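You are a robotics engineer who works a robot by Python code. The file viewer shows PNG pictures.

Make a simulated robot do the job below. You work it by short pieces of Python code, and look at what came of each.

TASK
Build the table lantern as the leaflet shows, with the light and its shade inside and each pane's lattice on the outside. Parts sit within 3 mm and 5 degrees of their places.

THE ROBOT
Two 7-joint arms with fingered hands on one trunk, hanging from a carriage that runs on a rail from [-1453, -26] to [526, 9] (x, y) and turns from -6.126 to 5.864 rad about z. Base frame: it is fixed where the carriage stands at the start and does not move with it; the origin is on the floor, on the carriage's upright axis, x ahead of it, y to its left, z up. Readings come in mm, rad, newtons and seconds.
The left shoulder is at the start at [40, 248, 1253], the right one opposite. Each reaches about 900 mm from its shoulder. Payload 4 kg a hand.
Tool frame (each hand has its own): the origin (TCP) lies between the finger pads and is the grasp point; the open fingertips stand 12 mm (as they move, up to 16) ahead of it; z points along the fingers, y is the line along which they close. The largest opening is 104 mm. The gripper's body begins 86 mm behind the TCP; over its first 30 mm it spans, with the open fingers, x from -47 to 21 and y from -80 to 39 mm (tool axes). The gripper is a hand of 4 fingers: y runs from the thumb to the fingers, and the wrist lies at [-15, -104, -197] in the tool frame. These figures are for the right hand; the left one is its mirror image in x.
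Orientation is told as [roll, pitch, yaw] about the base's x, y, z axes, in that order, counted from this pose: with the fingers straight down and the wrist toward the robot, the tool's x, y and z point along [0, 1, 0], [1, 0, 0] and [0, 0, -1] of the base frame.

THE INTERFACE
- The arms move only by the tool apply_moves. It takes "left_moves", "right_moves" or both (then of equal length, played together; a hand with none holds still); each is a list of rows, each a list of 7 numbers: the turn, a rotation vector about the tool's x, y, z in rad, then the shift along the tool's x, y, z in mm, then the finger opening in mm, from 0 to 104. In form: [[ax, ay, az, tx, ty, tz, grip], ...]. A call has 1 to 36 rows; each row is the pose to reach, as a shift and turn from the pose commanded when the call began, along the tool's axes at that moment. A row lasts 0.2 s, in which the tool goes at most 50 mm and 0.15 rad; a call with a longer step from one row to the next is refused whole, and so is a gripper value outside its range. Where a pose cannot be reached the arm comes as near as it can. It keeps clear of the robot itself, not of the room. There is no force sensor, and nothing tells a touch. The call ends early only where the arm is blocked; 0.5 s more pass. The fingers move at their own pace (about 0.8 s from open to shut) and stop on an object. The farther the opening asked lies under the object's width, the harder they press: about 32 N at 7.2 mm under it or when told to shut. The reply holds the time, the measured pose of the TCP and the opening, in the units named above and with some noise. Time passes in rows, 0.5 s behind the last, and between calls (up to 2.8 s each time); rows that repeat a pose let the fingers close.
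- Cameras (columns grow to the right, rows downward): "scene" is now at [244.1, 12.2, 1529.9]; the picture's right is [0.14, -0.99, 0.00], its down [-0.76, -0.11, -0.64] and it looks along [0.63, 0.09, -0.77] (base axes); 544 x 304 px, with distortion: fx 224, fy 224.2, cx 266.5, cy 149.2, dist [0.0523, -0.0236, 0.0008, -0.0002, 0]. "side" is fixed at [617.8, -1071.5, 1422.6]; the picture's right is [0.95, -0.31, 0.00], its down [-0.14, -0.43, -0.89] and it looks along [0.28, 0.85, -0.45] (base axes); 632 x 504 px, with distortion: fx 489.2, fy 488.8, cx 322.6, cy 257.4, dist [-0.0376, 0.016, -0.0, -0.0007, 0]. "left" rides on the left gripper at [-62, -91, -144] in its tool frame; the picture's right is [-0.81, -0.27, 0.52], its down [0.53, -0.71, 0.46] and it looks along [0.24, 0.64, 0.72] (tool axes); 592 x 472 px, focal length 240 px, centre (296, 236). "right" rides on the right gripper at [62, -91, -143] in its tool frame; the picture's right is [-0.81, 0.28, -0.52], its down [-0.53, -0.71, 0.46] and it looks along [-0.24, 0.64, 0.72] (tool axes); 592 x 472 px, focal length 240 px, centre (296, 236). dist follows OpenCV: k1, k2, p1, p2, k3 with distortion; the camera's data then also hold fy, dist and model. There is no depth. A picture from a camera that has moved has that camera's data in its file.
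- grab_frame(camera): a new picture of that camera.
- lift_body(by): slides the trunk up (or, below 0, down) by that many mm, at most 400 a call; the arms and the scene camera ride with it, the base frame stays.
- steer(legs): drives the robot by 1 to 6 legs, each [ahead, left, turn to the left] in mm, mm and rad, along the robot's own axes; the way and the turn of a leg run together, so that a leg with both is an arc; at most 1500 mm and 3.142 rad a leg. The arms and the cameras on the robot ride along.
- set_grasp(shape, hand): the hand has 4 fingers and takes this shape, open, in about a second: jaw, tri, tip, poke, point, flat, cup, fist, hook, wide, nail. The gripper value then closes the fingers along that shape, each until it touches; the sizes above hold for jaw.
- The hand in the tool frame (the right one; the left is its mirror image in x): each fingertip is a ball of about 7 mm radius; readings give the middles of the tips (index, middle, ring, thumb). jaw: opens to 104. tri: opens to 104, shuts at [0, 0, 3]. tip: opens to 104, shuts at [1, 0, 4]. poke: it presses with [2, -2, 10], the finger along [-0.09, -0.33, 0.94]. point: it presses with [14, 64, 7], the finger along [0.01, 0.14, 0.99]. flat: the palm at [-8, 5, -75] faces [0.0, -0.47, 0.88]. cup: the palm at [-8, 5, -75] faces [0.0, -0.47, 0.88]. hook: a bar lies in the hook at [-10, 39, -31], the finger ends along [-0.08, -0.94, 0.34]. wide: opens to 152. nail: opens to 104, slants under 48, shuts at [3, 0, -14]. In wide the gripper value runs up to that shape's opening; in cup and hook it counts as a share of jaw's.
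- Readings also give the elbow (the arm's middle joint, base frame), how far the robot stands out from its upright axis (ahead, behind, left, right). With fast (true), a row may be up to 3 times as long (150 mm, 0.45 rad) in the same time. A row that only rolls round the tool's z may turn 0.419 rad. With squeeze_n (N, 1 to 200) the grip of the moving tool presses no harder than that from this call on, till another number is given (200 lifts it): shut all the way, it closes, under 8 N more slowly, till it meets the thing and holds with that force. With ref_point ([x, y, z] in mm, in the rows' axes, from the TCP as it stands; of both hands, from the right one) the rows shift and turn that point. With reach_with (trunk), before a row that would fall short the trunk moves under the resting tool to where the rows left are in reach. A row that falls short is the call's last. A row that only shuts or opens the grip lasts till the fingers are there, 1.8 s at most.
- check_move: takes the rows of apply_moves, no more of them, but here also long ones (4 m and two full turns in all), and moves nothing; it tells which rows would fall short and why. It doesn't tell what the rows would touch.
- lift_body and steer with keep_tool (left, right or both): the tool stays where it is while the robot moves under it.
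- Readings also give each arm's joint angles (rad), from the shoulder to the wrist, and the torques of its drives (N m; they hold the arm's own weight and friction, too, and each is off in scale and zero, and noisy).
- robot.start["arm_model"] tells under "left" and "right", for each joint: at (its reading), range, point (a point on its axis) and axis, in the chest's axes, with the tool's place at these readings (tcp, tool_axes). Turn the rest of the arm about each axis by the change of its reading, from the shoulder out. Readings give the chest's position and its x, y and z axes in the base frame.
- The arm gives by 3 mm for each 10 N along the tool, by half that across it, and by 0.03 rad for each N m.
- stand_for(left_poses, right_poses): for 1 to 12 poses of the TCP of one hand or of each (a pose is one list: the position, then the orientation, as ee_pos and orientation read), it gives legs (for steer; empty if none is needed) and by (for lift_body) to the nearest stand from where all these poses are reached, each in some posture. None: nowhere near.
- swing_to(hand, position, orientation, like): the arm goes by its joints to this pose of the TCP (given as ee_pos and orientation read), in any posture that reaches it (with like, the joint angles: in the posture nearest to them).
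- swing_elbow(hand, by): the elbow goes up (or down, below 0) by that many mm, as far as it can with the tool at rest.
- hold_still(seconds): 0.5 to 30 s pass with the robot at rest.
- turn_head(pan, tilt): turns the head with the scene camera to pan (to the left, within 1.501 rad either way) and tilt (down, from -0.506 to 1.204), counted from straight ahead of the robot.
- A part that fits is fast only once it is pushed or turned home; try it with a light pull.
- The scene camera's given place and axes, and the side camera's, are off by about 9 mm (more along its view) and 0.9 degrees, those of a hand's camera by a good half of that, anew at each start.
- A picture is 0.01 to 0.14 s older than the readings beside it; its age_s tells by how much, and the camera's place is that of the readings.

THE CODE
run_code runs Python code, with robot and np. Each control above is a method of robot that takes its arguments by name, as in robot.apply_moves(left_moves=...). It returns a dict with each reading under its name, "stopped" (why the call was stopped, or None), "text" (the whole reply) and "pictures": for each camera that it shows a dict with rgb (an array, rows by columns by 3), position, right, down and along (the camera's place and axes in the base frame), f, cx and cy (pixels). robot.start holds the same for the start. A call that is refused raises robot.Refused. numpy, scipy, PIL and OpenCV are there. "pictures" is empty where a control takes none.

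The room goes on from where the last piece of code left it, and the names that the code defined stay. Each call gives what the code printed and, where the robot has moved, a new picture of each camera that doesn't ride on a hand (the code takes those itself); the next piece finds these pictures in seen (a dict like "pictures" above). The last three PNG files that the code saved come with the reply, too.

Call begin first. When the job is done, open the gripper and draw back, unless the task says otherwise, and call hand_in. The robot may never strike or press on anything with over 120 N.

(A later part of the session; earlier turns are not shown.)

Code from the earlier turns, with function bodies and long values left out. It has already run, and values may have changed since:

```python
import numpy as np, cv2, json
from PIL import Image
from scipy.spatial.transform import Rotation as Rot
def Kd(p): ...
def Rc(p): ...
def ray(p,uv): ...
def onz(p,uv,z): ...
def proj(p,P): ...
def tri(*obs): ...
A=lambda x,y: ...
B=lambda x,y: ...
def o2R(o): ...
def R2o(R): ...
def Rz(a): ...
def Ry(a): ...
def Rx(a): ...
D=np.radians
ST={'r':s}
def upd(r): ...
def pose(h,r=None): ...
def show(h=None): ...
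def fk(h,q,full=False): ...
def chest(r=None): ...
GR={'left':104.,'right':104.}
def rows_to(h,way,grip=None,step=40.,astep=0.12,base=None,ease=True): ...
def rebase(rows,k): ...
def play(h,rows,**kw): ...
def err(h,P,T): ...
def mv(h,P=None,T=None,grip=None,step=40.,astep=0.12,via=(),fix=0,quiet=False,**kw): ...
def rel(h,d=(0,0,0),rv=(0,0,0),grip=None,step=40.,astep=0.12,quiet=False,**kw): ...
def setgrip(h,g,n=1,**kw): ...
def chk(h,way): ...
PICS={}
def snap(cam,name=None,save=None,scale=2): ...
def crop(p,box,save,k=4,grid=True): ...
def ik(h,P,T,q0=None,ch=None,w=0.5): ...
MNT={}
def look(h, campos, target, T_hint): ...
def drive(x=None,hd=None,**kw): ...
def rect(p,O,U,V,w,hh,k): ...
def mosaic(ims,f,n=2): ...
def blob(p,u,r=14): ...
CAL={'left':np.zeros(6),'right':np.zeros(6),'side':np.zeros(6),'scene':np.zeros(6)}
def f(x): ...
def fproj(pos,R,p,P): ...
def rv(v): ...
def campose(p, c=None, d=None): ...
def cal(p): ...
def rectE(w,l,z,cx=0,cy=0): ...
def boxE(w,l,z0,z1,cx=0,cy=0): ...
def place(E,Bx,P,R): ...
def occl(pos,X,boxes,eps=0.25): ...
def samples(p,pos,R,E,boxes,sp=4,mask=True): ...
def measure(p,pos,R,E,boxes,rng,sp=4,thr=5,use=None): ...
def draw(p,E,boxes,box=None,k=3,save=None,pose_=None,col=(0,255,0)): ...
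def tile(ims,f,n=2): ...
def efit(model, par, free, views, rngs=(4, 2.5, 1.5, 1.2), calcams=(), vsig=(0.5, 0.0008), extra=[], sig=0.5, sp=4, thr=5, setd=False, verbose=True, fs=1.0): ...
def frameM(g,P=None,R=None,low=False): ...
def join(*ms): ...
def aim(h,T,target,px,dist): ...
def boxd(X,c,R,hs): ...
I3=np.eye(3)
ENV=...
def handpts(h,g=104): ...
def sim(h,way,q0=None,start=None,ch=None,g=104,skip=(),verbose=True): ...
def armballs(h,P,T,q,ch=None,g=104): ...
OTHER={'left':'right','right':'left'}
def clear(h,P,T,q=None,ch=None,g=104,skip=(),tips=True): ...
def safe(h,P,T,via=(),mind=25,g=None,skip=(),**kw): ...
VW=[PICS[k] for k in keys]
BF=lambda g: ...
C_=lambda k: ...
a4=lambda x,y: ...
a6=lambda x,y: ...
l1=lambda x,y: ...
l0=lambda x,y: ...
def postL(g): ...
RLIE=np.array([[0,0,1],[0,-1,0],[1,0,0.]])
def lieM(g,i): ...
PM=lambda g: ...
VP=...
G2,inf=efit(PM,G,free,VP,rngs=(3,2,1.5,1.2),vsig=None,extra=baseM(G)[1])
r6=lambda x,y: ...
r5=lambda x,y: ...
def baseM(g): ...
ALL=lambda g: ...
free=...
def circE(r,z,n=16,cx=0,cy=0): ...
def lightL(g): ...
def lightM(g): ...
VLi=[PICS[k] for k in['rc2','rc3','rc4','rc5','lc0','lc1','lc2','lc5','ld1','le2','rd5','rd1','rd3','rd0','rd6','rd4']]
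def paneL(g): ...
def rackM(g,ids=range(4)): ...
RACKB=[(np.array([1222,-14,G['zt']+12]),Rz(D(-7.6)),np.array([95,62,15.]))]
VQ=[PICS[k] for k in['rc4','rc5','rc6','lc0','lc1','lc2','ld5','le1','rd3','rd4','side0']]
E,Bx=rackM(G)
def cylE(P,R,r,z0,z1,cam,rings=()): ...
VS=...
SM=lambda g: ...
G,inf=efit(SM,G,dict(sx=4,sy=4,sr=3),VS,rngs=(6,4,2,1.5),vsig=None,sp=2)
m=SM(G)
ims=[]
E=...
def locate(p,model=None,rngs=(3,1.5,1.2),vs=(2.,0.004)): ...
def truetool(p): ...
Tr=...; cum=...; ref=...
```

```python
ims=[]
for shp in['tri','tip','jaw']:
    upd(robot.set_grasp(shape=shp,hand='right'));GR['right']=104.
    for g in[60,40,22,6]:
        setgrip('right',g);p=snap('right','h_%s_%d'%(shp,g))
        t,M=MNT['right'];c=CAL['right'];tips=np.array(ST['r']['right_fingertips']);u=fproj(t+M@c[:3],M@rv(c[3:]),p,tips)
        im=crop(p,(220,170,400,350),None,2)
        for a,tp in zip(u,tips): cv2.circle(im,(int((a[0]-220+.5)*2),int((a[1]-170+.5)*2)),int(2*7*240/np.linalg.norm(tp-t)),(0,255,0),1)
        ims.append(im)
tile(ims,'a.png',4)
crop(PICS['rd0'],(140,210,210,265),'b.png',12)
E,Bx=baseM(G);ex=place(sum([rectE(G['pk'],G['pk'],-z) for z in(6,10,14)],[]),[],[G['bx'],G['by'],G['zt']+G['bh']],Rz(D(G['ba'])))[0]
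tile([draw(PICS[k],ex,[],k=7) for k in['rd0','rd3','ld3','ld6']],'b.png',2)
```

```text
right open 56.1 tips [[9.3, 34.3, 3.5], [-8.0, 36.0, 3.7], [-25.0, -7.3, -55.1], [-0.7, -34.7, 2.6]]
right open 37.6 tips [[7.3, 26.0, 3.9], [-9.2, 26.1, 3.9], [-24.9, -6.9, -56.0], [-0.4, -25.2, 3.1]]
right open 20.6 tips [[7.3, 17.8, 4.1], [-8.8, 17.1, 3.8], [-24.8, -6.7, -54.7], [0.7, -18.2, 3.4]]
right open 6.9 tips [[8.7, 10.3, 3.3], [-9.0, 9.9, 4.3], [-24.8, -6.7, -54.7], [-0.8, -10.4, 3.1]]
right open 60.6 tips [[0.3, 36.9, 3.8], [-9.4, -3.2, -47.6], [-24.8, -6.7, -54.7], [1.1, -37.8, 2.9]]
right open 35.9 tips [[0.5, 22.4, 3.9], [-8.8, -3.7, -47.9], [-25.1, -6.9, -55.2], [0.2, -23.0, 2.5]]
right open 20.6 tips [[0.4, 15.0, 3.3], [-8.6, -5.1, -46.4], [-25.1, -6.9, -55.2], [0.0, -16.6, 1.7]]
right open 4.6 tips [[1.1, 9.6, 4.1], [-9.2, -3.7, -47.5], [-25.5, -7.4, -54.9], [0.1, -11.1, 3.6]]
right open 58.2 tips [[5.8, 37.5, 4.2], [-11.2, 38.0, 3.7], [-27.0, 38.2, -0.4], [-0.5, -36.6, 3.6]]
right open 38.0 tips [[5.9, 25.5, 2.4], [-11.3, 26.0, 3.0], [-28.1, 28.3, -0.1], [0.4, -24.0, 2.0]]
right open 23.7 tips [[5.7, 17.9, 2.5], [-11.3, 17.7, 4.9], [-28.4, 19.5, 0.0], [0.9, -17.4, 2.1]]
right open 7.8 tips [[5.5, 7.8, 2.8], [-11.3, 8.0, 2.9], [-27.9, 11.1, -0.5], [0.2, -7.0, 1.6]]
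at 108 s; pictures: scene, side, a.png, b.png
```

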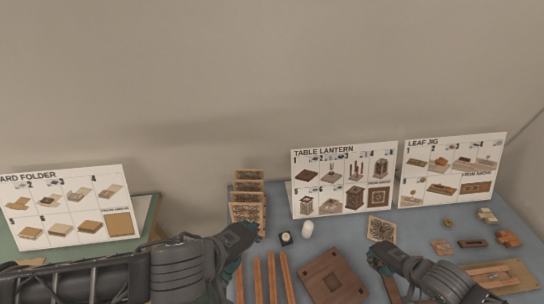

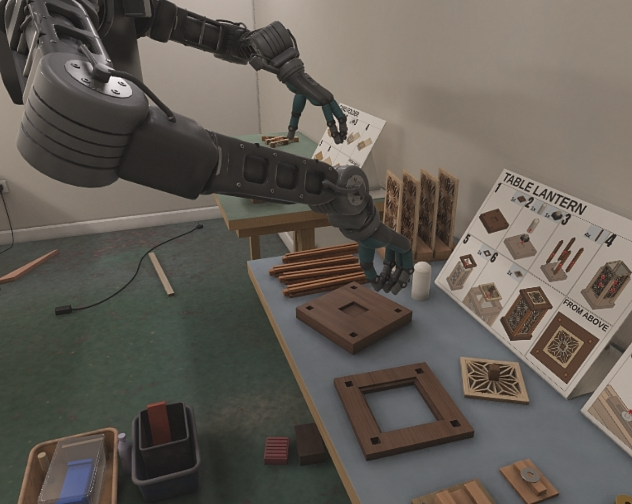

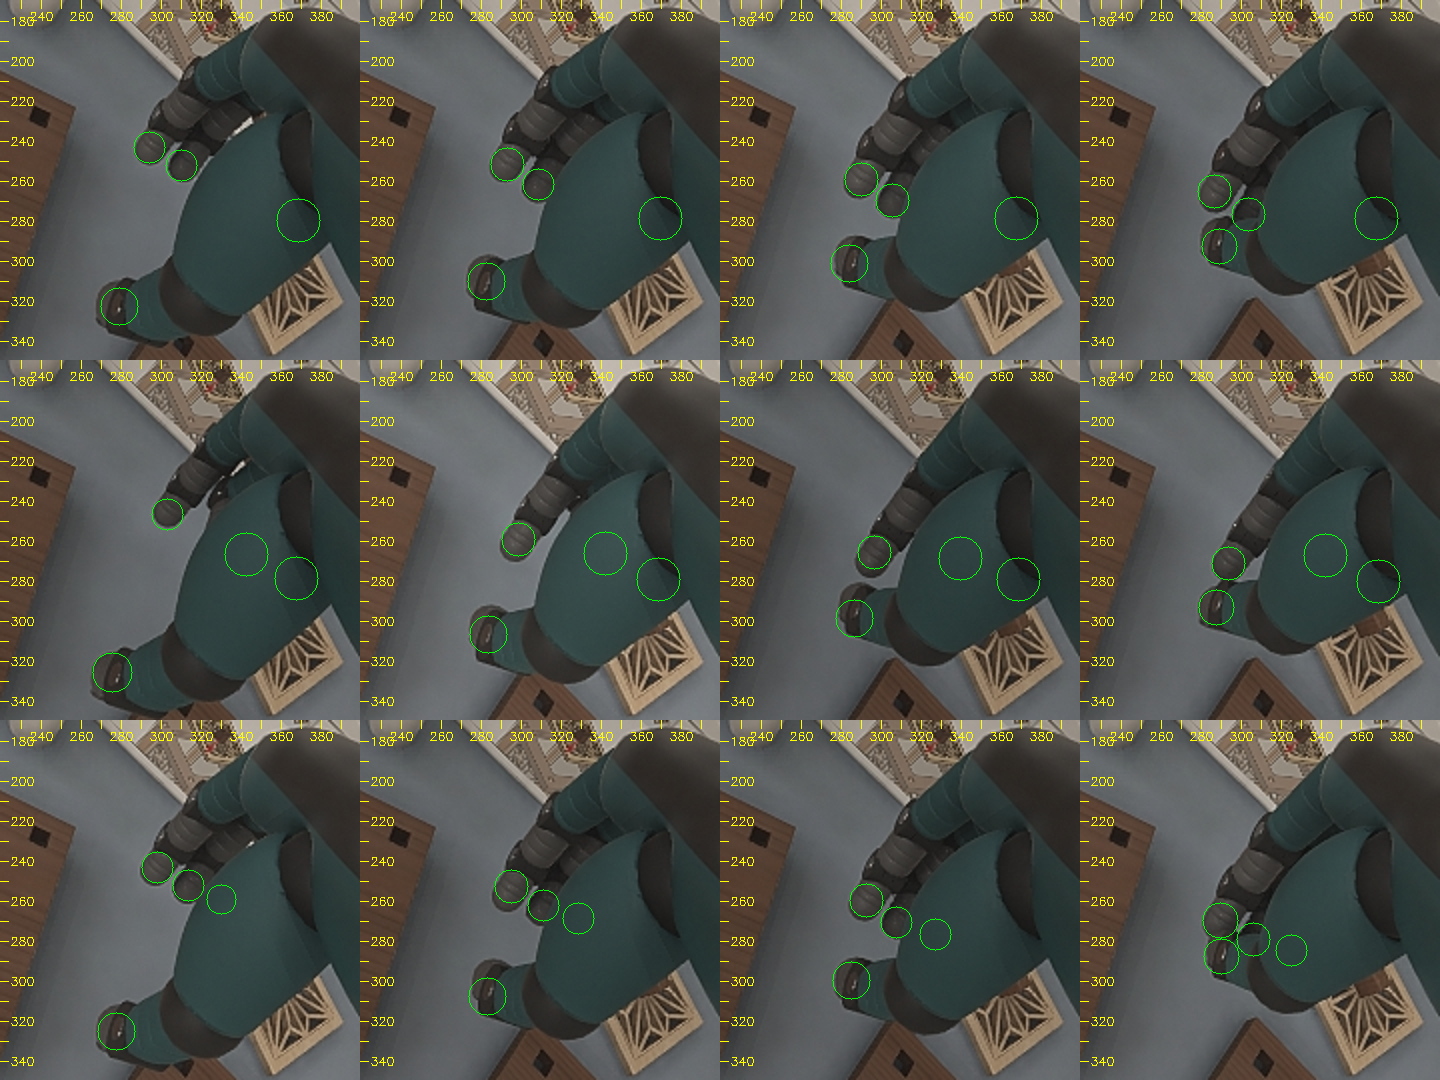

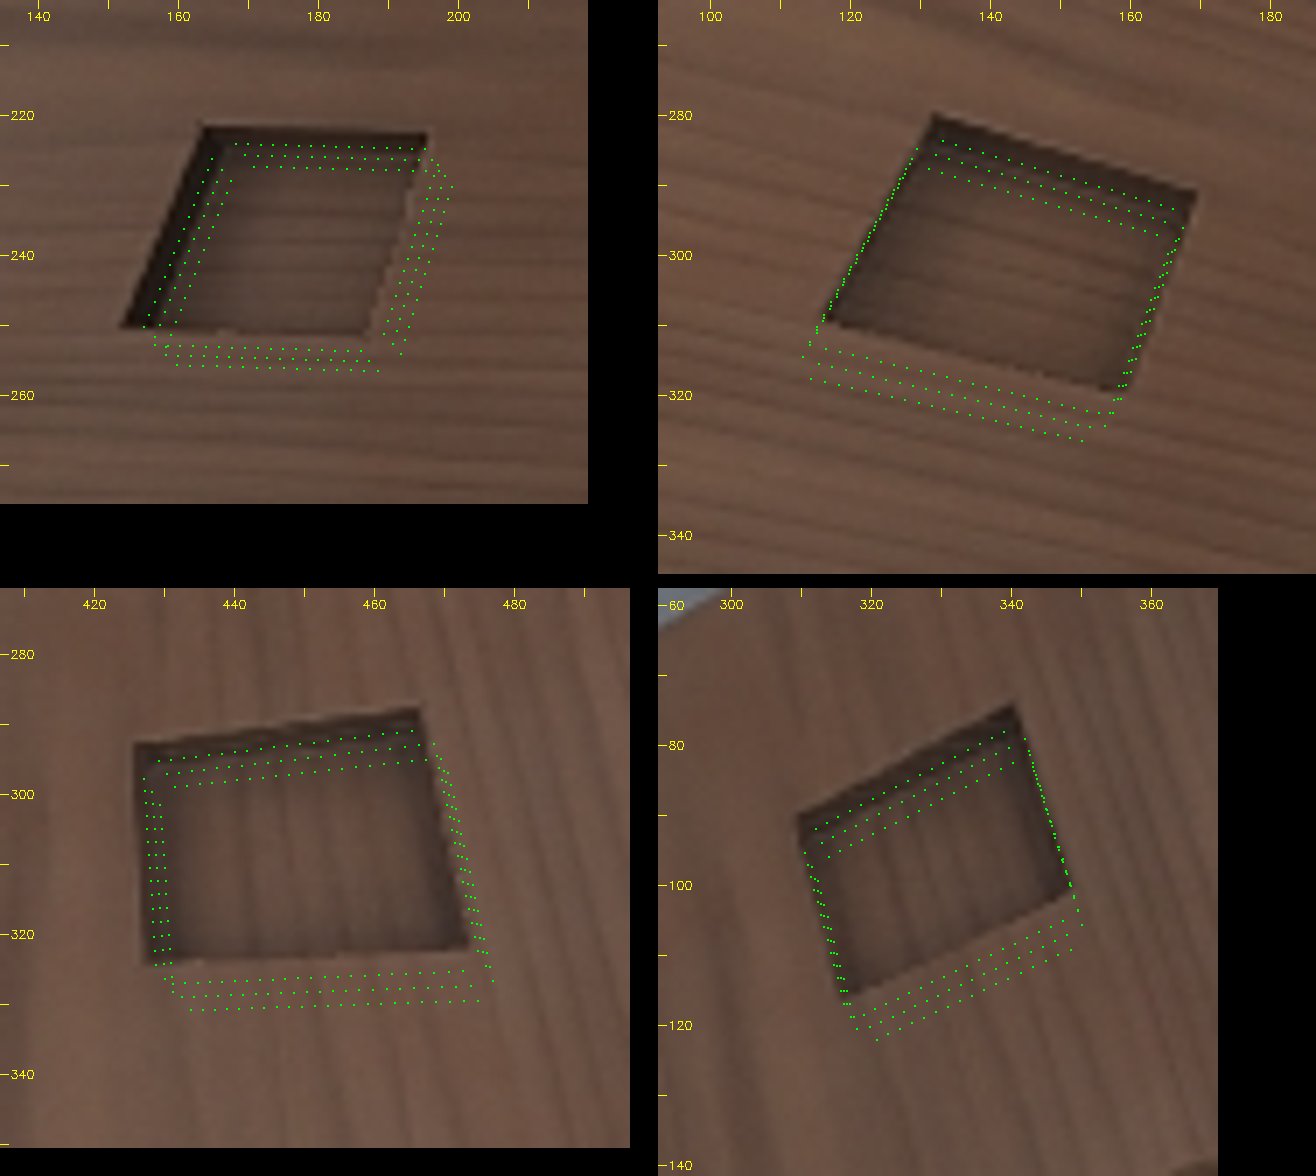

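```python
G['pd']=8.
def hmask(h,tips):
    t,M=MNT[h];c=CAL[h];u=fproj(t+M@c[:3],M@rv(c[3:]),dict(f=239.7,cx=296,cy=236),np.array(tips));m=np.zeros((472,592),np.uint8);I_=lambda a:(int(a[0]),int(a[1]))
    if h=='right':
        cv2.fillPoly(m,[np.array([(300,310),(302,275),(322,238),(326,200),(345,172),(400,172),(500,203),(560,178),(592,180),(592,472),(530,472),(460,410),(440,360),(385,305),(335,340),(310,338)])],1);k1,k2=(345,200),(318,312)
    else:
        cv2.fillPoly(m,[np.array([(0,250),(100,205),(200,178),(240,186),(250,215),(246,250),(270,290),(284,335),(275,362),(245,368),(185,335),(90,435),(85,472),(0,472)])],1);k1,k2=(228,212),(262,338)
    for i in range(3): cv2.line(m,I_(u[i]),k1,1,27)
    cv2.line(m,I_(u[3]),k2,1,30);cv2.line(m,I_(u[3]*.6+np.array(k2)*.4),k2,1,42)
    return m>0
_snap=snap
def snap(cam,name=None,save=None,scale=2):
    p=_snap(cam,name,save,scale)
    if cam in('left','right'): p['mask']=hmask(cam,ST['r'][cam+'_fingertips'])
    return p
def shape(h,shp,g=None):
    upd(robot.set_grasp(shape=shp,hand=h));GR[h]=104.
    if g is not None: setgrip(h,g)
ENV['shade']=(np.array([G['sx'],G['sy'],G['zt']+44]),I3,np.array([19,19,44.]))
ENV['rack']=(np.array([1224,-15,967.]),Rz(D(-7)),np.array([76,58,108.]))
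ENV['table']=(np.array([1100,-500,833.]),I3,np.array([320,585,28.]))
shape('right','tri',62)
TL=o2R(D([0,0,G['la']]));PL=np.array([G['lx'],G['ly'],G['zt']+20.2])
safe('left',[880,120,1150],o2R(D([10,0,-50])))
safe('right',PL+[0,0,45],TL,via=[(PL+[-30,-20,130],TL)],mind=5,fix=1)
p=snap('right','pick_light');locate(p);print(truetool(p)[0]-PL)
im=draw(p,*join(lightM(G),baseM(G)),k=2,box=(0,0,592,472));mk=cv2.resize(p['mask'].astype('u1'),(1184,944))>0;im[mk]=im[mk]//2+60;Image.fromarray(im).save('a.png')
```

```text
right open 60.2 tips [[8.1, 36.8, 3.7], [-9.3, 38.2, 3.7], [-25.3, -7.3, -54.3], [-0.2, -36.9, 3.3]]
Traceback (most recent call last):
  File "code26", line 25, in <module>
    safe('left',[880,120,1150],o2R(D([10,0,-50])))
    ~~~~^^^^^^^^^^^^^^^^^^^^^^^^^^^^^^^^^^^^^^^^^^
  File "code20", line 23, in safe
    if e>3 or w[0]<mind: raise Exception('NOT moved %s %s'%(round(e,1),w))
                         ^^^^^^^^^^^^^^^^^^^^^^^^^^^^^^^^^^^^^^^^^^^^^^^^^
Exception: NOT moved 30.6 (181.0, 'rack', 'hand2')
at 110 s; pictures: scene, side
```

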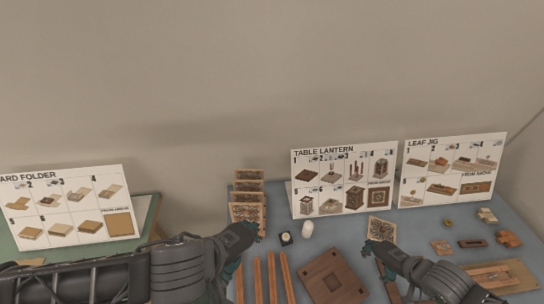

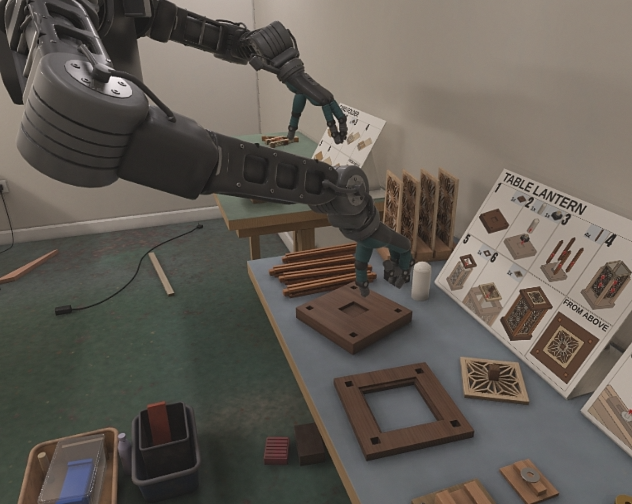

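```python
safe('left',[900,110,1020],o2R(D([0,5,-45])))
safe('right',PL+[0,0,45],TL,via=[(PL+[-30,-20,130],TL)],mind=5,fix=1)
p=snap('right','pick_light');locate(p);print(truetool(p)[0]-PL)
im=draw(p,*join(lightM(G),baseM(G)),k=2,box=(0,0,592,472));mk=cv2.resize(p['mask'].astype('u1'),(1184,944))>0;im[mk]=im[mk]//2+60;Image.fromarray(im).save('a.png')
snap('left',None,'b.png');show()
```

```text
left at [ 900.8  110.7 1018.1] err [-0.8 -0.7  1.9] [ 0.33 -0.07 -0.28] open 104.0 t 112.2
right at [1103.  -145.1  927.4] err [ 2.67 -0.77 -1.24] [0.19 0.21 0.41] open 62.6 t 115.3
[-0.92  0.62 45.07]
left [900.8, 111.0, 1017.8] [ -0.29   4.81 -44.75] open 104.0 q [0.86, 1.161, -1.573, 2.238, 0.506, -0.817, 0.817] elb [763.7, 502.4, 1349.4]
right [1103.0, -145.1, 927.4] [-0.23 -0.17 10.89] open 62.6 q [0.808, 0.284, -1.267, 1.101, 0.51, -0.728, 0.627] elb [717.5, -352.5, 1242.4]
t 115.3 robot [504.2, 10.9, -0.195] chest [504.8, 8.6, 1453.7]
at 115 s; pictures: scene, side, a.png, b.png
```

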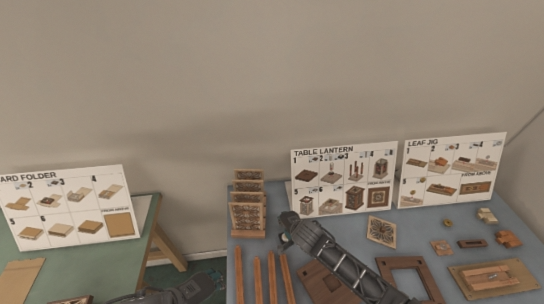

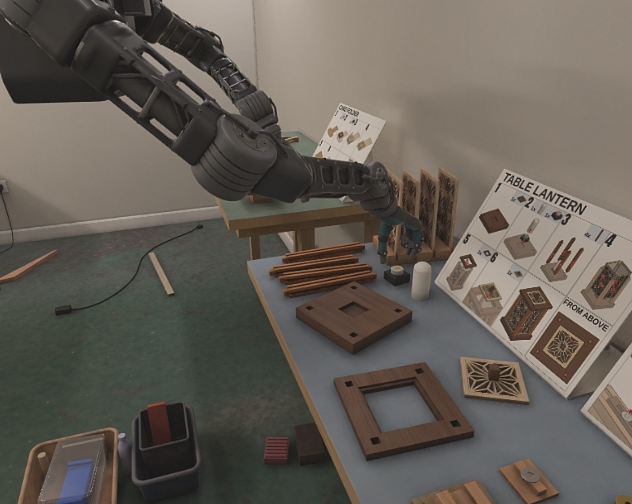

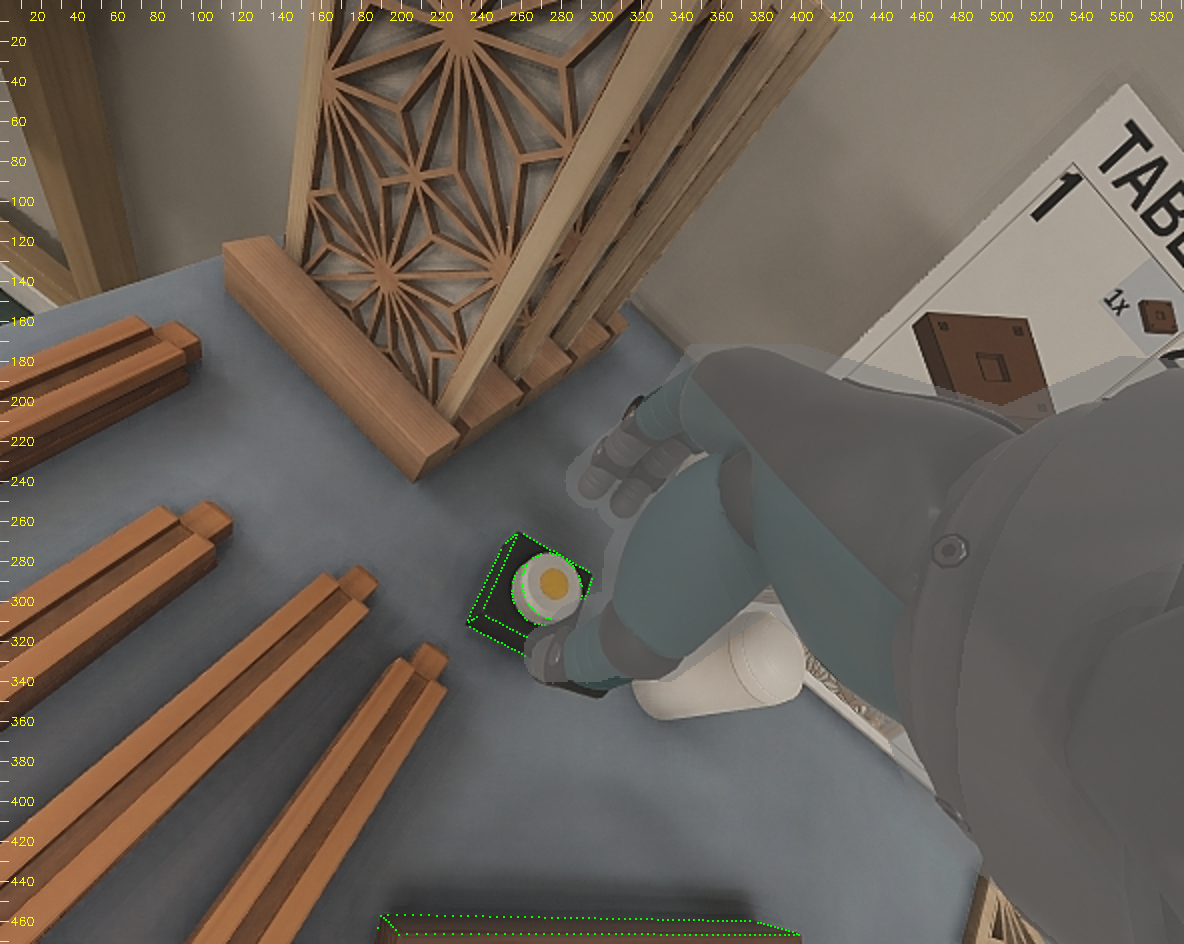

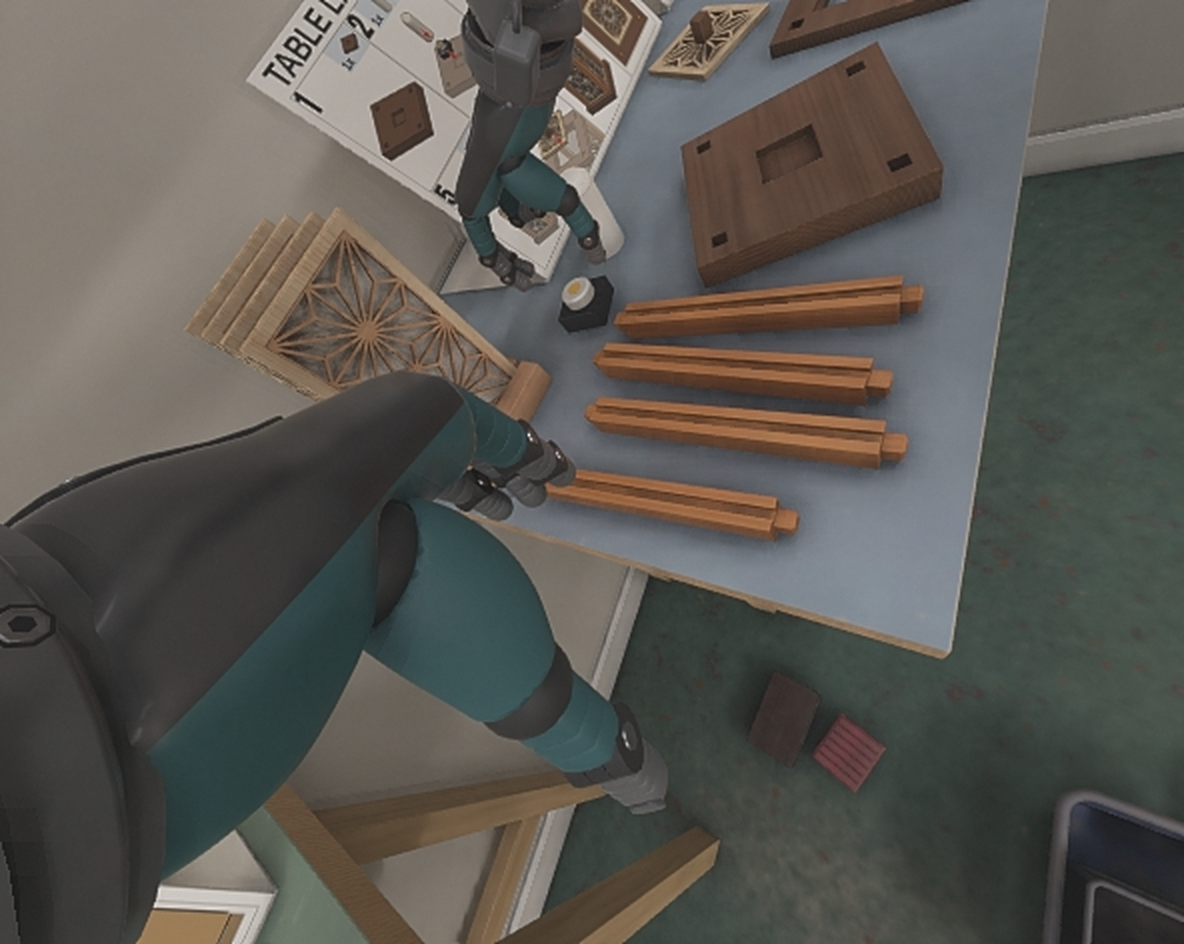

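```python
STATIC=[lambda g:baseM(g),lambda g:PM(g),lambda g:frameM(g,low=True)]
stat=lambda g:join(*[f(g) for f in STATIC])
def vis(h,model=None):
    p=snap(h);inf=locate(p,model or stat);p['inf']=inf;return p,*truetool(p)
def rvd(T,T0): return Rot.from_matrix(T@T0.T).as_rotvec()
def servo(h,P,T,tol=0.5,atol=0.25,n=4,model=None,step=10):
    for i in range(n+1):
        p,Pt,Tt=vis(h,model);e=np.array(P)-Pt;a=rvd(T,Tt)
        print(' servo',e,np.degrees(a),p['inf']['n'],np.round(p['inf']['med'],2))
        if (np.abs(e).max()<tol and np.degrees(np.abs(a).max())<atol) or i==n: break
        rel(h,e,a,step=step,quiet=True)
    return p,Pt,Tt
servo('right',PL+[0,0,15],TL,tol=1,n=1)
servo('right',PL,TL,tol=0.7,n=3)
setgrip('right',30,squeeze_n=15);upd(robot.hold_still(seconds=0.5));print(ST['r']['right_opening'])
p,Pt,Tt=vis('right');print(Pt-PL)
tile([draw(p,*lightM(G),k=6),draw(snap('left'),*lightM(G),k=8)],'a.png')
```

```text
servo [  0.93  -0.62 -30.07] [0.16 0.09 0.33] [687] [0.12]
 servo [ 1.54  0.01 -0.14] [ 0.09  0.05 -0.25] [574] [0.14]
 servo [  1.54   0.   -15.13] [ 0.09  0.05 -0.25] [575] [0.14]
 servo [ 1.33 -0.41 -0.47] [ 0.15  0.08 -0.05] [524] [0.13]
 servo [-0.22  0.52  0.39] [0.15 0.02 0.39] [510] [0.13]
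 servo [-0.6   0.24  0.13] [-0.3   0.16 -0.14] [510] [0.13]
right open 37.6 tips [[9.3, 25.5, 3.6], [-9.5, 25.5, 3.6], [-24.5, -6.8, -59.7], [0.6, -28.1, 2.8]]
37.1
[ 0.34  0.46 -0.35]
at 120 s; pictures: scene, side, a.png
```

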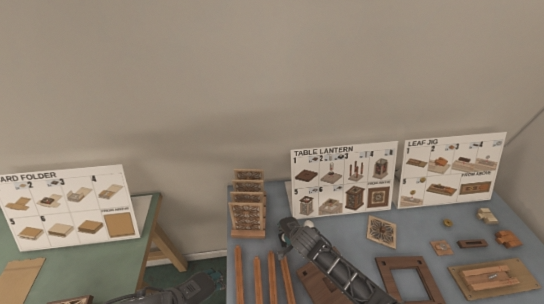

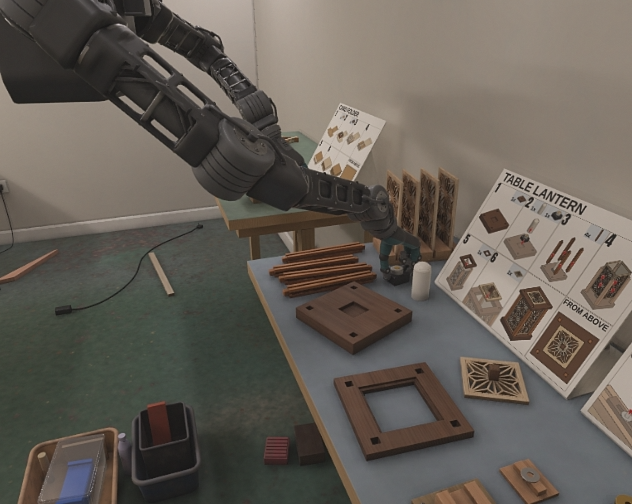

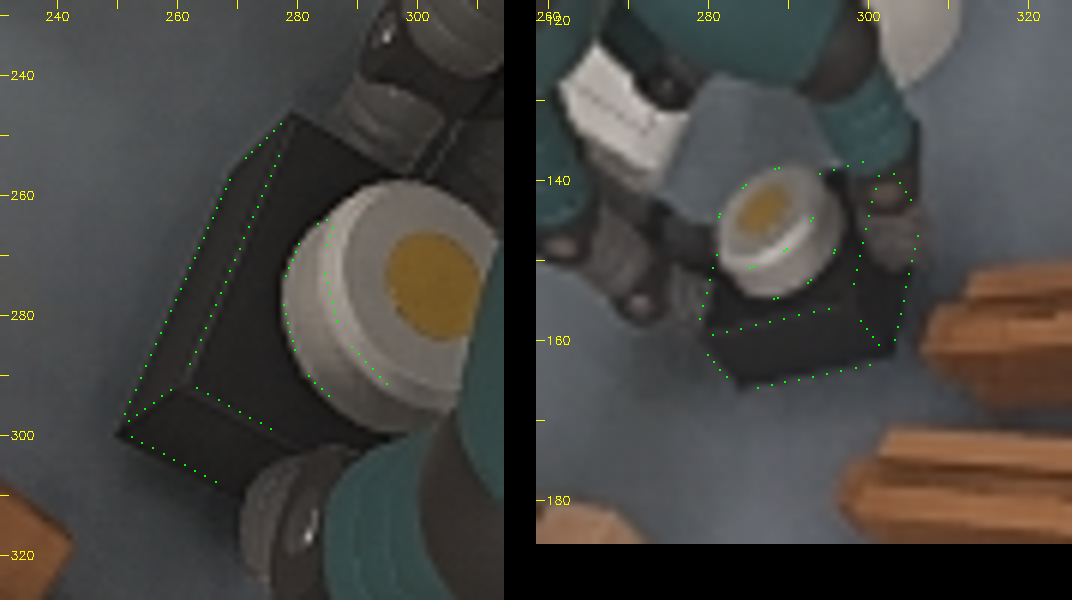

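```python
HELD={}
def sethold(h,Po,Ro,Pt,Tt): HELD[h]=(Tt.T@(np.array(Po)-Pt),Tt.T@Ro)
def heldpose(h,Pt,Tt): a,b=HELD[h];return Pt+Tt@a,Tt@b
def toolfor(h,Po,Ro): a,b=HELD[h];T=Ro@b.T;return np.array(Po)-T@a,T
def fitobj(L,P,R,views,sp_=2.,sa=2.,rngs=(3,2,1.5,1.2),extra=[],sp=2,vsig=None,verbose=True,thr=5):
    g=dict(x=0.,y=0.,z=0.,a=0.,b=0.,c=0.)
    PR=lambda g:(P+np.array([g['x'],g['y'],g['z']]),rv(D([g['a'],g['b'],g['c']]))@R)
    mod=(lambda g:L(*PR(g))) if callable(L) else (lambda g:place(*L,*PR(g)))
    sp3=np.broadcast_to(sp_,3);sa3=np.broadcast_to(sa,3)
    g,inf=efit(mod,g,dict(x=sp3[0],y=sp3[1],z=sp3[2],a=sa3[0],b=sa3[1],c=sa3[2]),views,rngs=rngs,vsig=vsig,extra=extra,sp=sp,verbose=verbose,thr=thr)
    return PR(g)
P_,R_=fitobj(lightL(G),np.array([G['lx'],G['ly'],G['zt']]),Rz(D(G['la'])),[p],sp_=(2,2,.2),sa=(.3,.3,2))
sethold('right',P_,R_,Pt,Tt);print(HELD)
rel('right',[0,0,30],step=10)
BC=lambda:np.array([G['bx'],G['by'],G['zt']+G['bh']]);RB=lambda:Rz(D(G['ba']))
P,T=toolfor('right',BC()+[0,0,10],RB())
safe('right',P,T,via=[(PL+[-20,0,80],None),(P+[60,60,60],T),(P+[0,0,30],T)],mind=5,step=25)
safe('left',[900,-60,1010],o2R(D([10,5,-45])))
p,Pt,Tt=vis('right');pl,_,_=vis('left')
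Po,Ro=fitobj(lightL(G),*heldpose('right',Pt,Tt),[p,pl]);print(Po-BC(),np.degrees(rvd(Ro,RB())))
m=join(place(*lightL(G),Po,Ro),baseM(G));tile([draw(p,*m,k=4,box=(180,200,380,400)),draw(pl,*m,k=4,box=(340,40,540,240))],'a.png')
```

```text
x=-0.84(0.26) y=-0.11(0.14) z=-0.01(0.20) a=0.03(0.27) b=-0.09(0.28) c=0.43(0.48)
n [106] med [0.3]
{'right': (array([-0.44, -1.31, 19.85]), array([[ 0.01,  1.  ,  0.01],
       [ 1.  , -0.01,  0.  ],
       [ 0.  ,  0.01, -1.  ]]))}
right at [1107.1 -144.3  911.8] err [-0.8 -2.6 -1.2] [-0.   -0.    0.11] open 37.1 t 121.3
right at [ 943.3 -276.4  918.5] err [ 2.59  2.38 -0.53] [ 0.3  -0.16  0.04] open 37.2 t 124.6
left at [ 899.9  -58.8 1009.9] err [ 0.1 -1.2  0.1] [-0.37 -0.17 -0.01] open 104.0 t 126.1
x=-1.27(0.26) y=0.70(0.18) z=0.66(0.33) a=2.20(0.51) b=0.71(0.57) c=-0.65(0.40)
n [ 95 134] med [0.21 0.23]
[-2.77 -2.68 11.3 ] [ 1.89  0.89 -0.6 ]
at 126 s; pictures: scene, side, a.png
```

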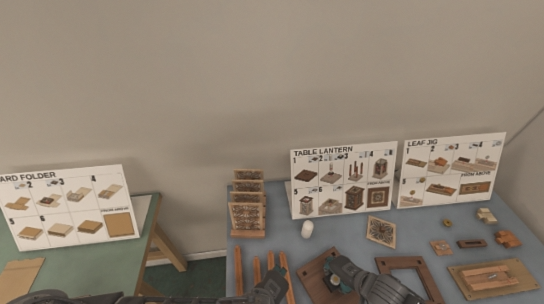

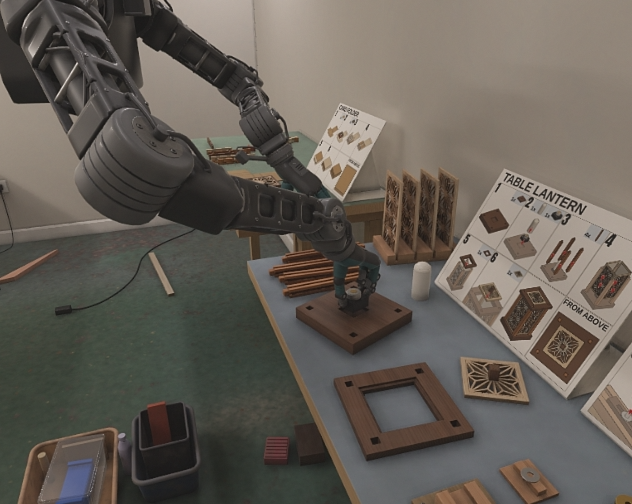

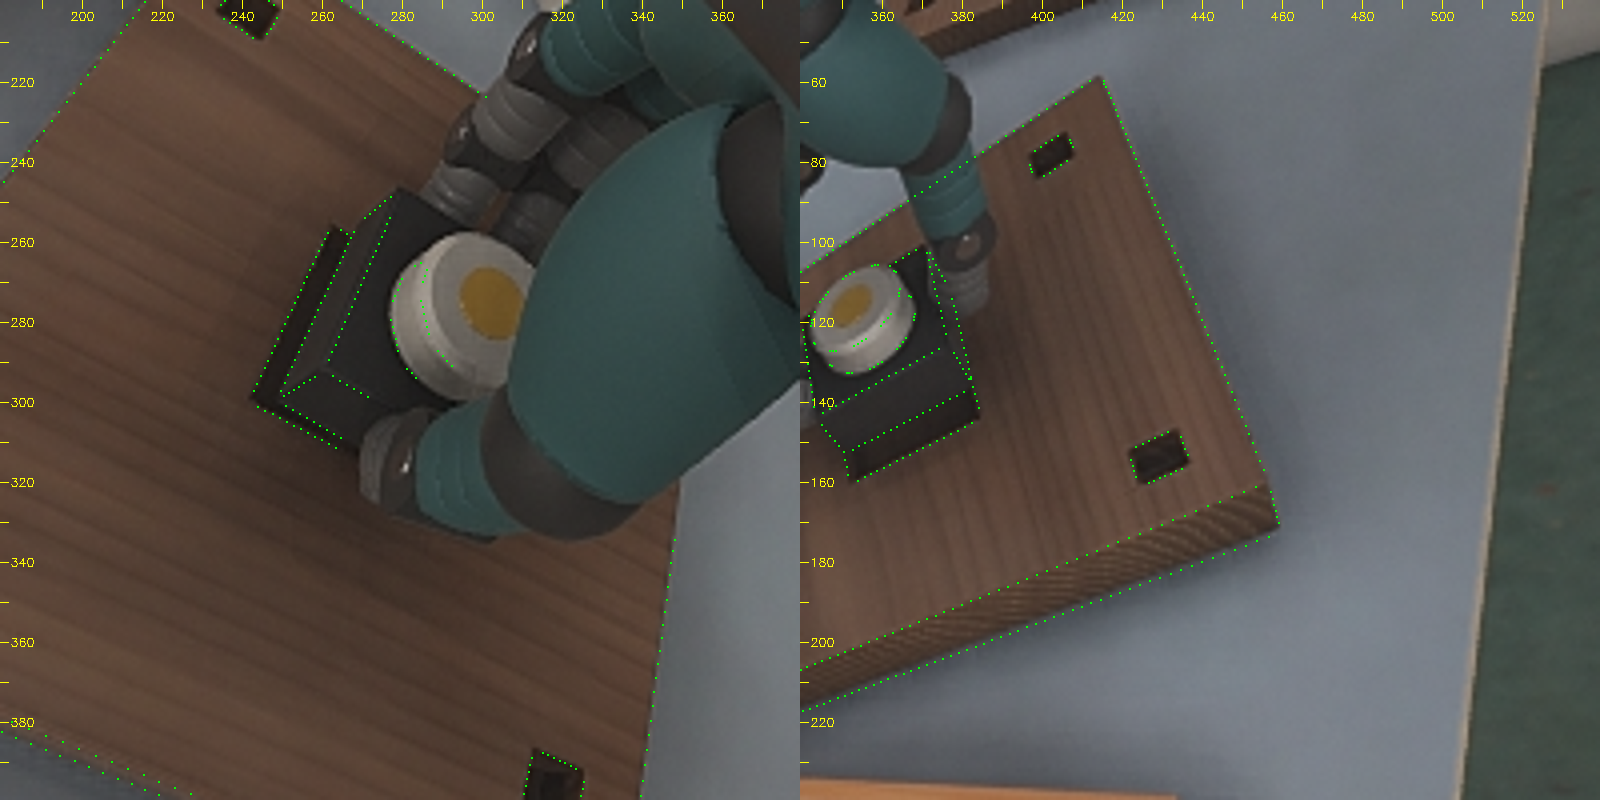

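```python
def oservo(h,L,Pg,Rg,tol=0.4,atol=0.4,n=4,sa=1.,sp_=1.5,obs=True,step=8,extra=[],verbose=False,rot=True,rngs=(2.5,1.5,1.2)):
    for i in range(n+1):
        p,Pt,Tt=vis(h);vs=[p]
        if obs: vs.append(vis(OTHER[h])[0])
        Po,Ro=fitobj(L,*heldpose(h,Pt,Tt),vs,sa=sa,sp_=sp_,extra=extra,verbose=verbose,rngs=rngs)
        e=np.array(Pg)-Po;a=rvd(Rg,Ro);print(' obj err',e,np.degrees(a),'inhand',Tt.T@(Po-Pt))
        if (np.abs(e).max()<tol and (not rot or np.degrees(np.abs(a).max())<atol)) or i==n: break
        if not rot or np.degrees(np.abs(a).max())<atol: a=np.zeros(3)
        rel(h,e+(rv(a)@(Pt-Po)-(Pt-Po)),a,step=step,quiet=True)
    return vs,Po,Ro,Pt,Tt
vs,Po,Ro,Pt,Tt=oservo('right',lightL(G),BC()+[0,0,2.5],RB(),sa=(.3,.3,1),atol=.6)
m=join(place(*lightL(G),Po,Ro),baseM(G));tile([draw(vs[0],*m,k=8,box=(230,230,330,330)),draw(vs[1],*m,k=8,box=(310,85,410,185))],'a.png')
```

```text
obj err [ 2.81  2.83 -9.35] [ 0.2  -0.21  0.52] inhand [ 0.58 -2.3  18.65]
 obj err [-0.65 -0.87  0.39] [ 0.05 -0.21  0.24] inhand [ 0.09 -2.1  19.05]
 obj err [-0.51 -1.81  0.88] [ 0.11 -0.18  0.38] inhand [ 0.82 -2.1  19.12]
 obj err [-0.3   0.4  -0.34] [ 0.26 -0.13  0.14] inhand [ 0.42 -2.22 18.79]
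at 128 s; pictures: scene, side, a.png
```

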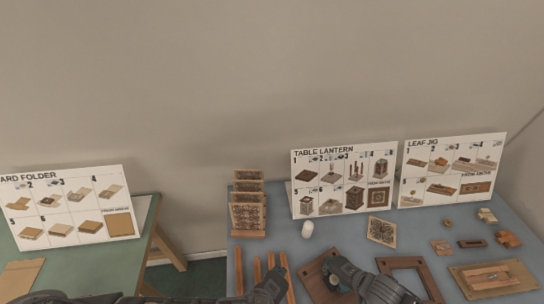

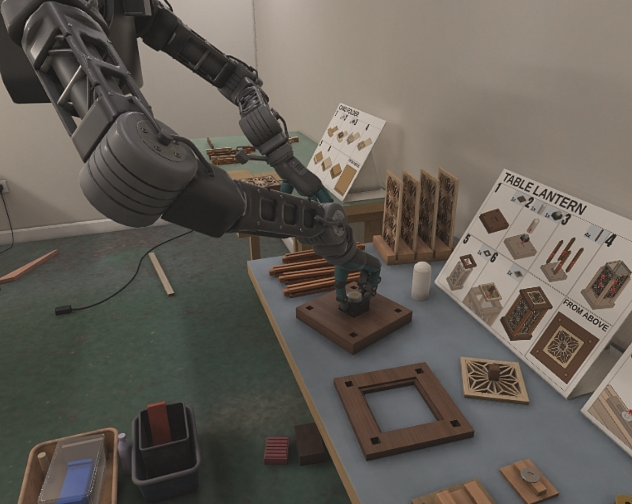

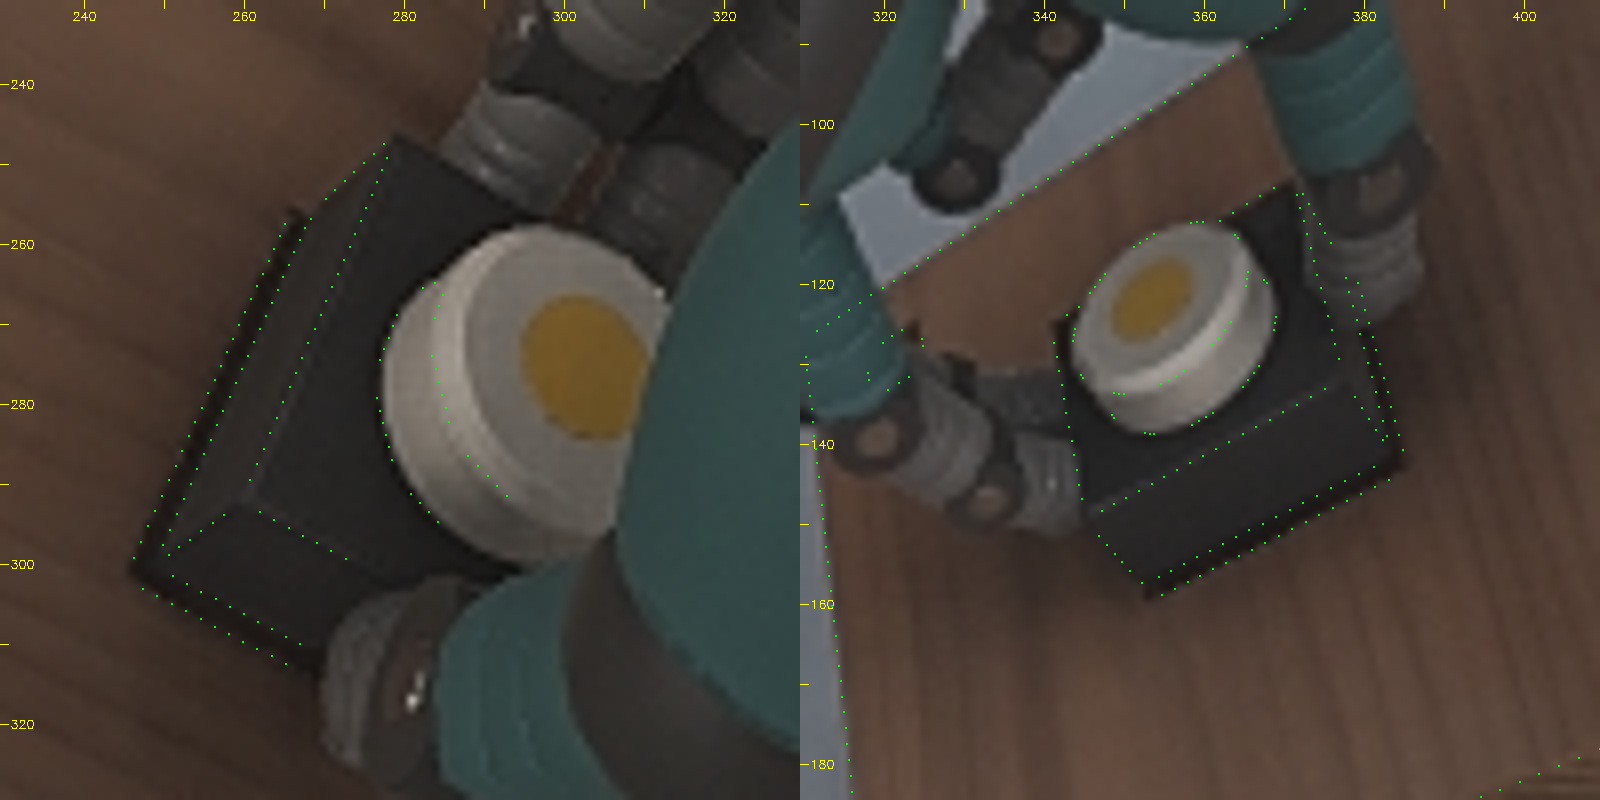

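```python
sethold('right',Po,Ro,Pt,Tt)
def check(h,L,Pg,Rg,sa=1.,sp_=1.5,obs=True,extra=[],rngs=(2.5,1.5,1.2)):
    return oservo(h,L,Pg,Rg,n=0,sa=sa,sp_=sp_,obs=obs,extra=extra,rngs=rngs)
for dz in(5,5.5):
    rel('right',[0,0,-dz],step=2,quiet=True)
    vs,Po,Ro,Pt,Tt=check('right',lightL(G),BC()+[0,0,-8],RB(),sa=(1,1,1),extra=baseM(G)[1])
    print(Pt,ST['r']['right_fingertips'])
m=join(place(*lightL(G),Po,Ro),baseM(G));tile([draw(vs[0],*m,k=8,box=(230,230,330,330)),draw(vs[1],*m,k=8,box=(310,85,410,185))],'a.png')
```

```text
obj err [-0.45  0.22 -5.98] [ 0.28 -0.03  0.19] inhand [ 0.29 -2.25 19.02]
[ 947.53 -274.48  905.12] [[8.4, 24.9, 3.9], [-8.0, 24.5, 4.3], [-24.6, -3.8, -65.6], [0.3, -28.1, 2.8]]
 obj err [-0.93  0.27 -1.09] [0.26 0.14 0.42] inhand [ 0.14 -2.16 19.  ]
[ 947.87 -274.44  900.21] [[8.4, 24.9, 3.9], [-8.0, 24.5, 4.3], [-24.6, -3.8, -65.6], [0.3, -28.1, 2.8]]
at 130 s; pictures: scene, side, a.png
```

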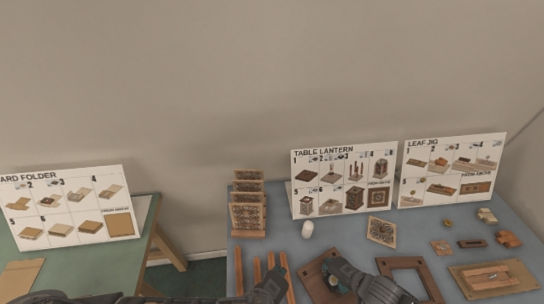

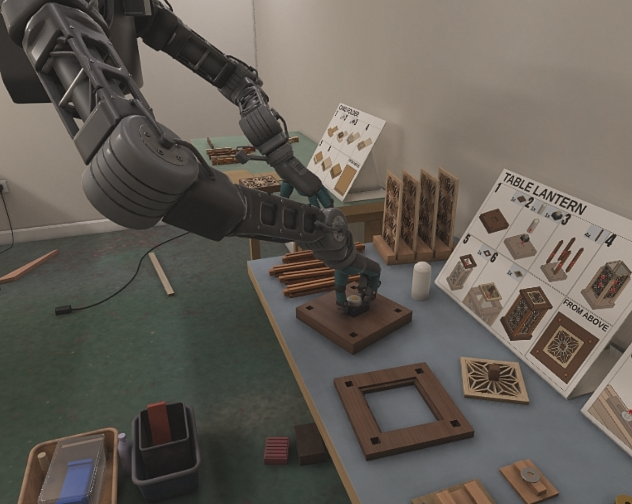

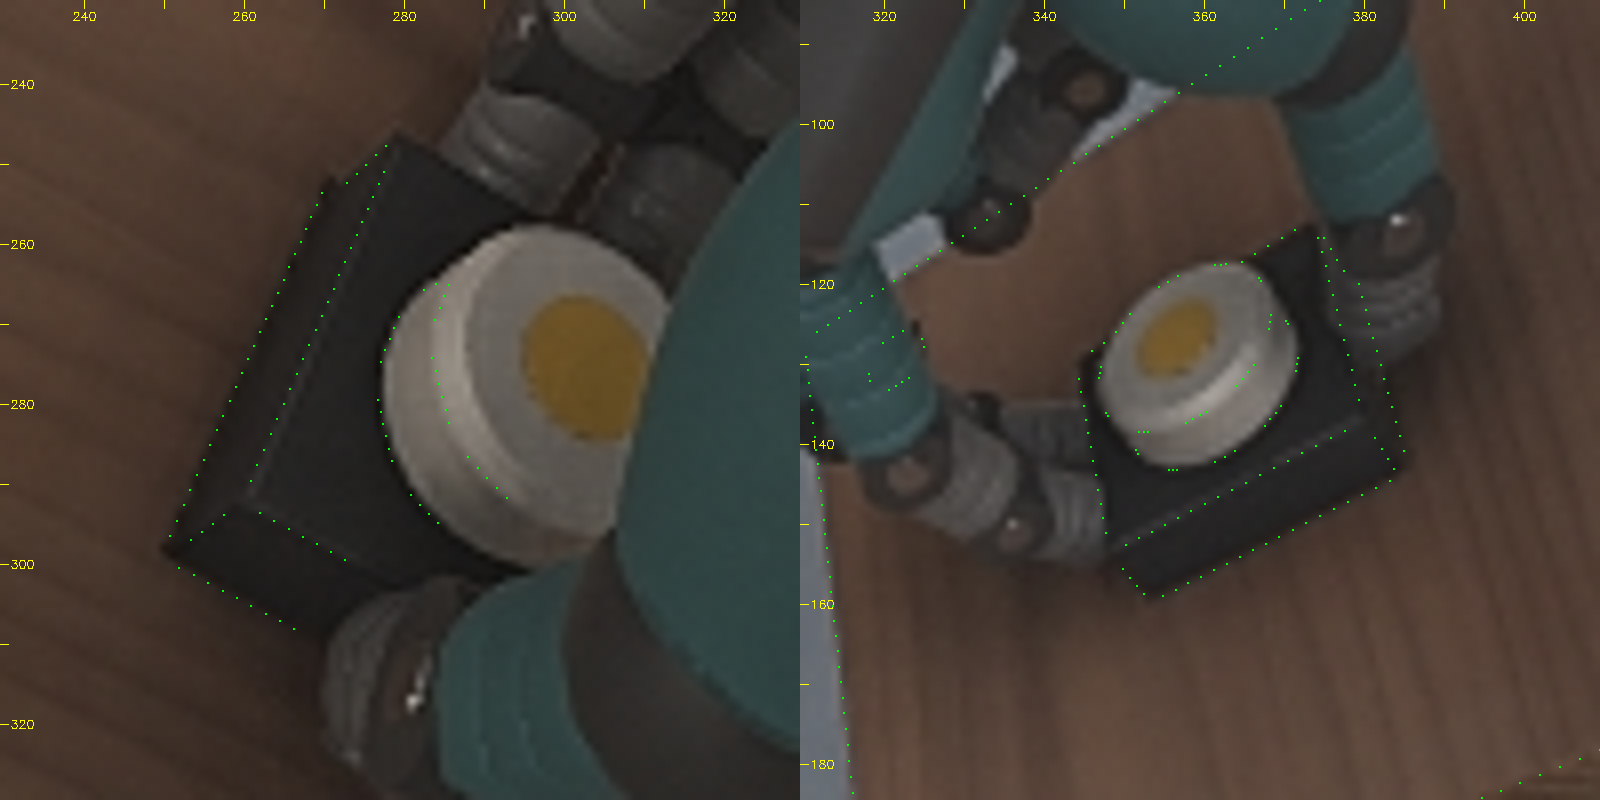

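```python
rel('right',[-0.4,0,-2.5],step=1.5,quiet=True)
vs,Po,Ro,Pt,Tt=check('right',lightL(G),BC()+[0,0,-8],RB(),sa=(1,1,1),extra=baseM(G)[1]);print(Pt)
rel('right',[0,0,1],grip=45,quiet=True);setgrip('right',58)
rel('right',[0,0,60],step=15)
p,Pt,Tt=vis('right');pl,_,_=vis('left')
Po,Ro=fitobj(lightL(G),BC()+[0,0,-8],RB(),[p,pl],sa=(.5,.5,2),extra=baseM(G)[1]);print(Po-BC())
m=join(place(*lightL(G),Po,Ro),baseM(G));tile([draw(p,*m,k=8,box=(200,250,300,350)),draw(pl,*m,k=8,box=(310,85,410,185))],'a.png')
```

```text
obj err [-0.97  0.27 -1.  ] [0.18 0.17 0.41] inhand [ 0.19 -2.17 18.84]
[ 947.92 -274.48  899.96]
right open 59.5 tips [[7.7, 38.8, 4.0], [-9.3, 38.4, 2.9], [-25.3, -6.9, -56.4], [0.0, -35.3, 2.4]]
right at [ 947.2 -277.   959.7] err [-0.1  1.8 -0.5] [0. 0. 0.] open 59.4 t 133.2
x=0.18(0.27) y=-0.50(0.23) z=0.80(0.36) a=-0.06(0.41) b=0.11(0.39) c=-0.14(0.51)
n [125 105] med [0.14 0.22]
[ 0.18 -0.5  -7.2 ]
at 133 s; pictures: scene, side, a.png
```

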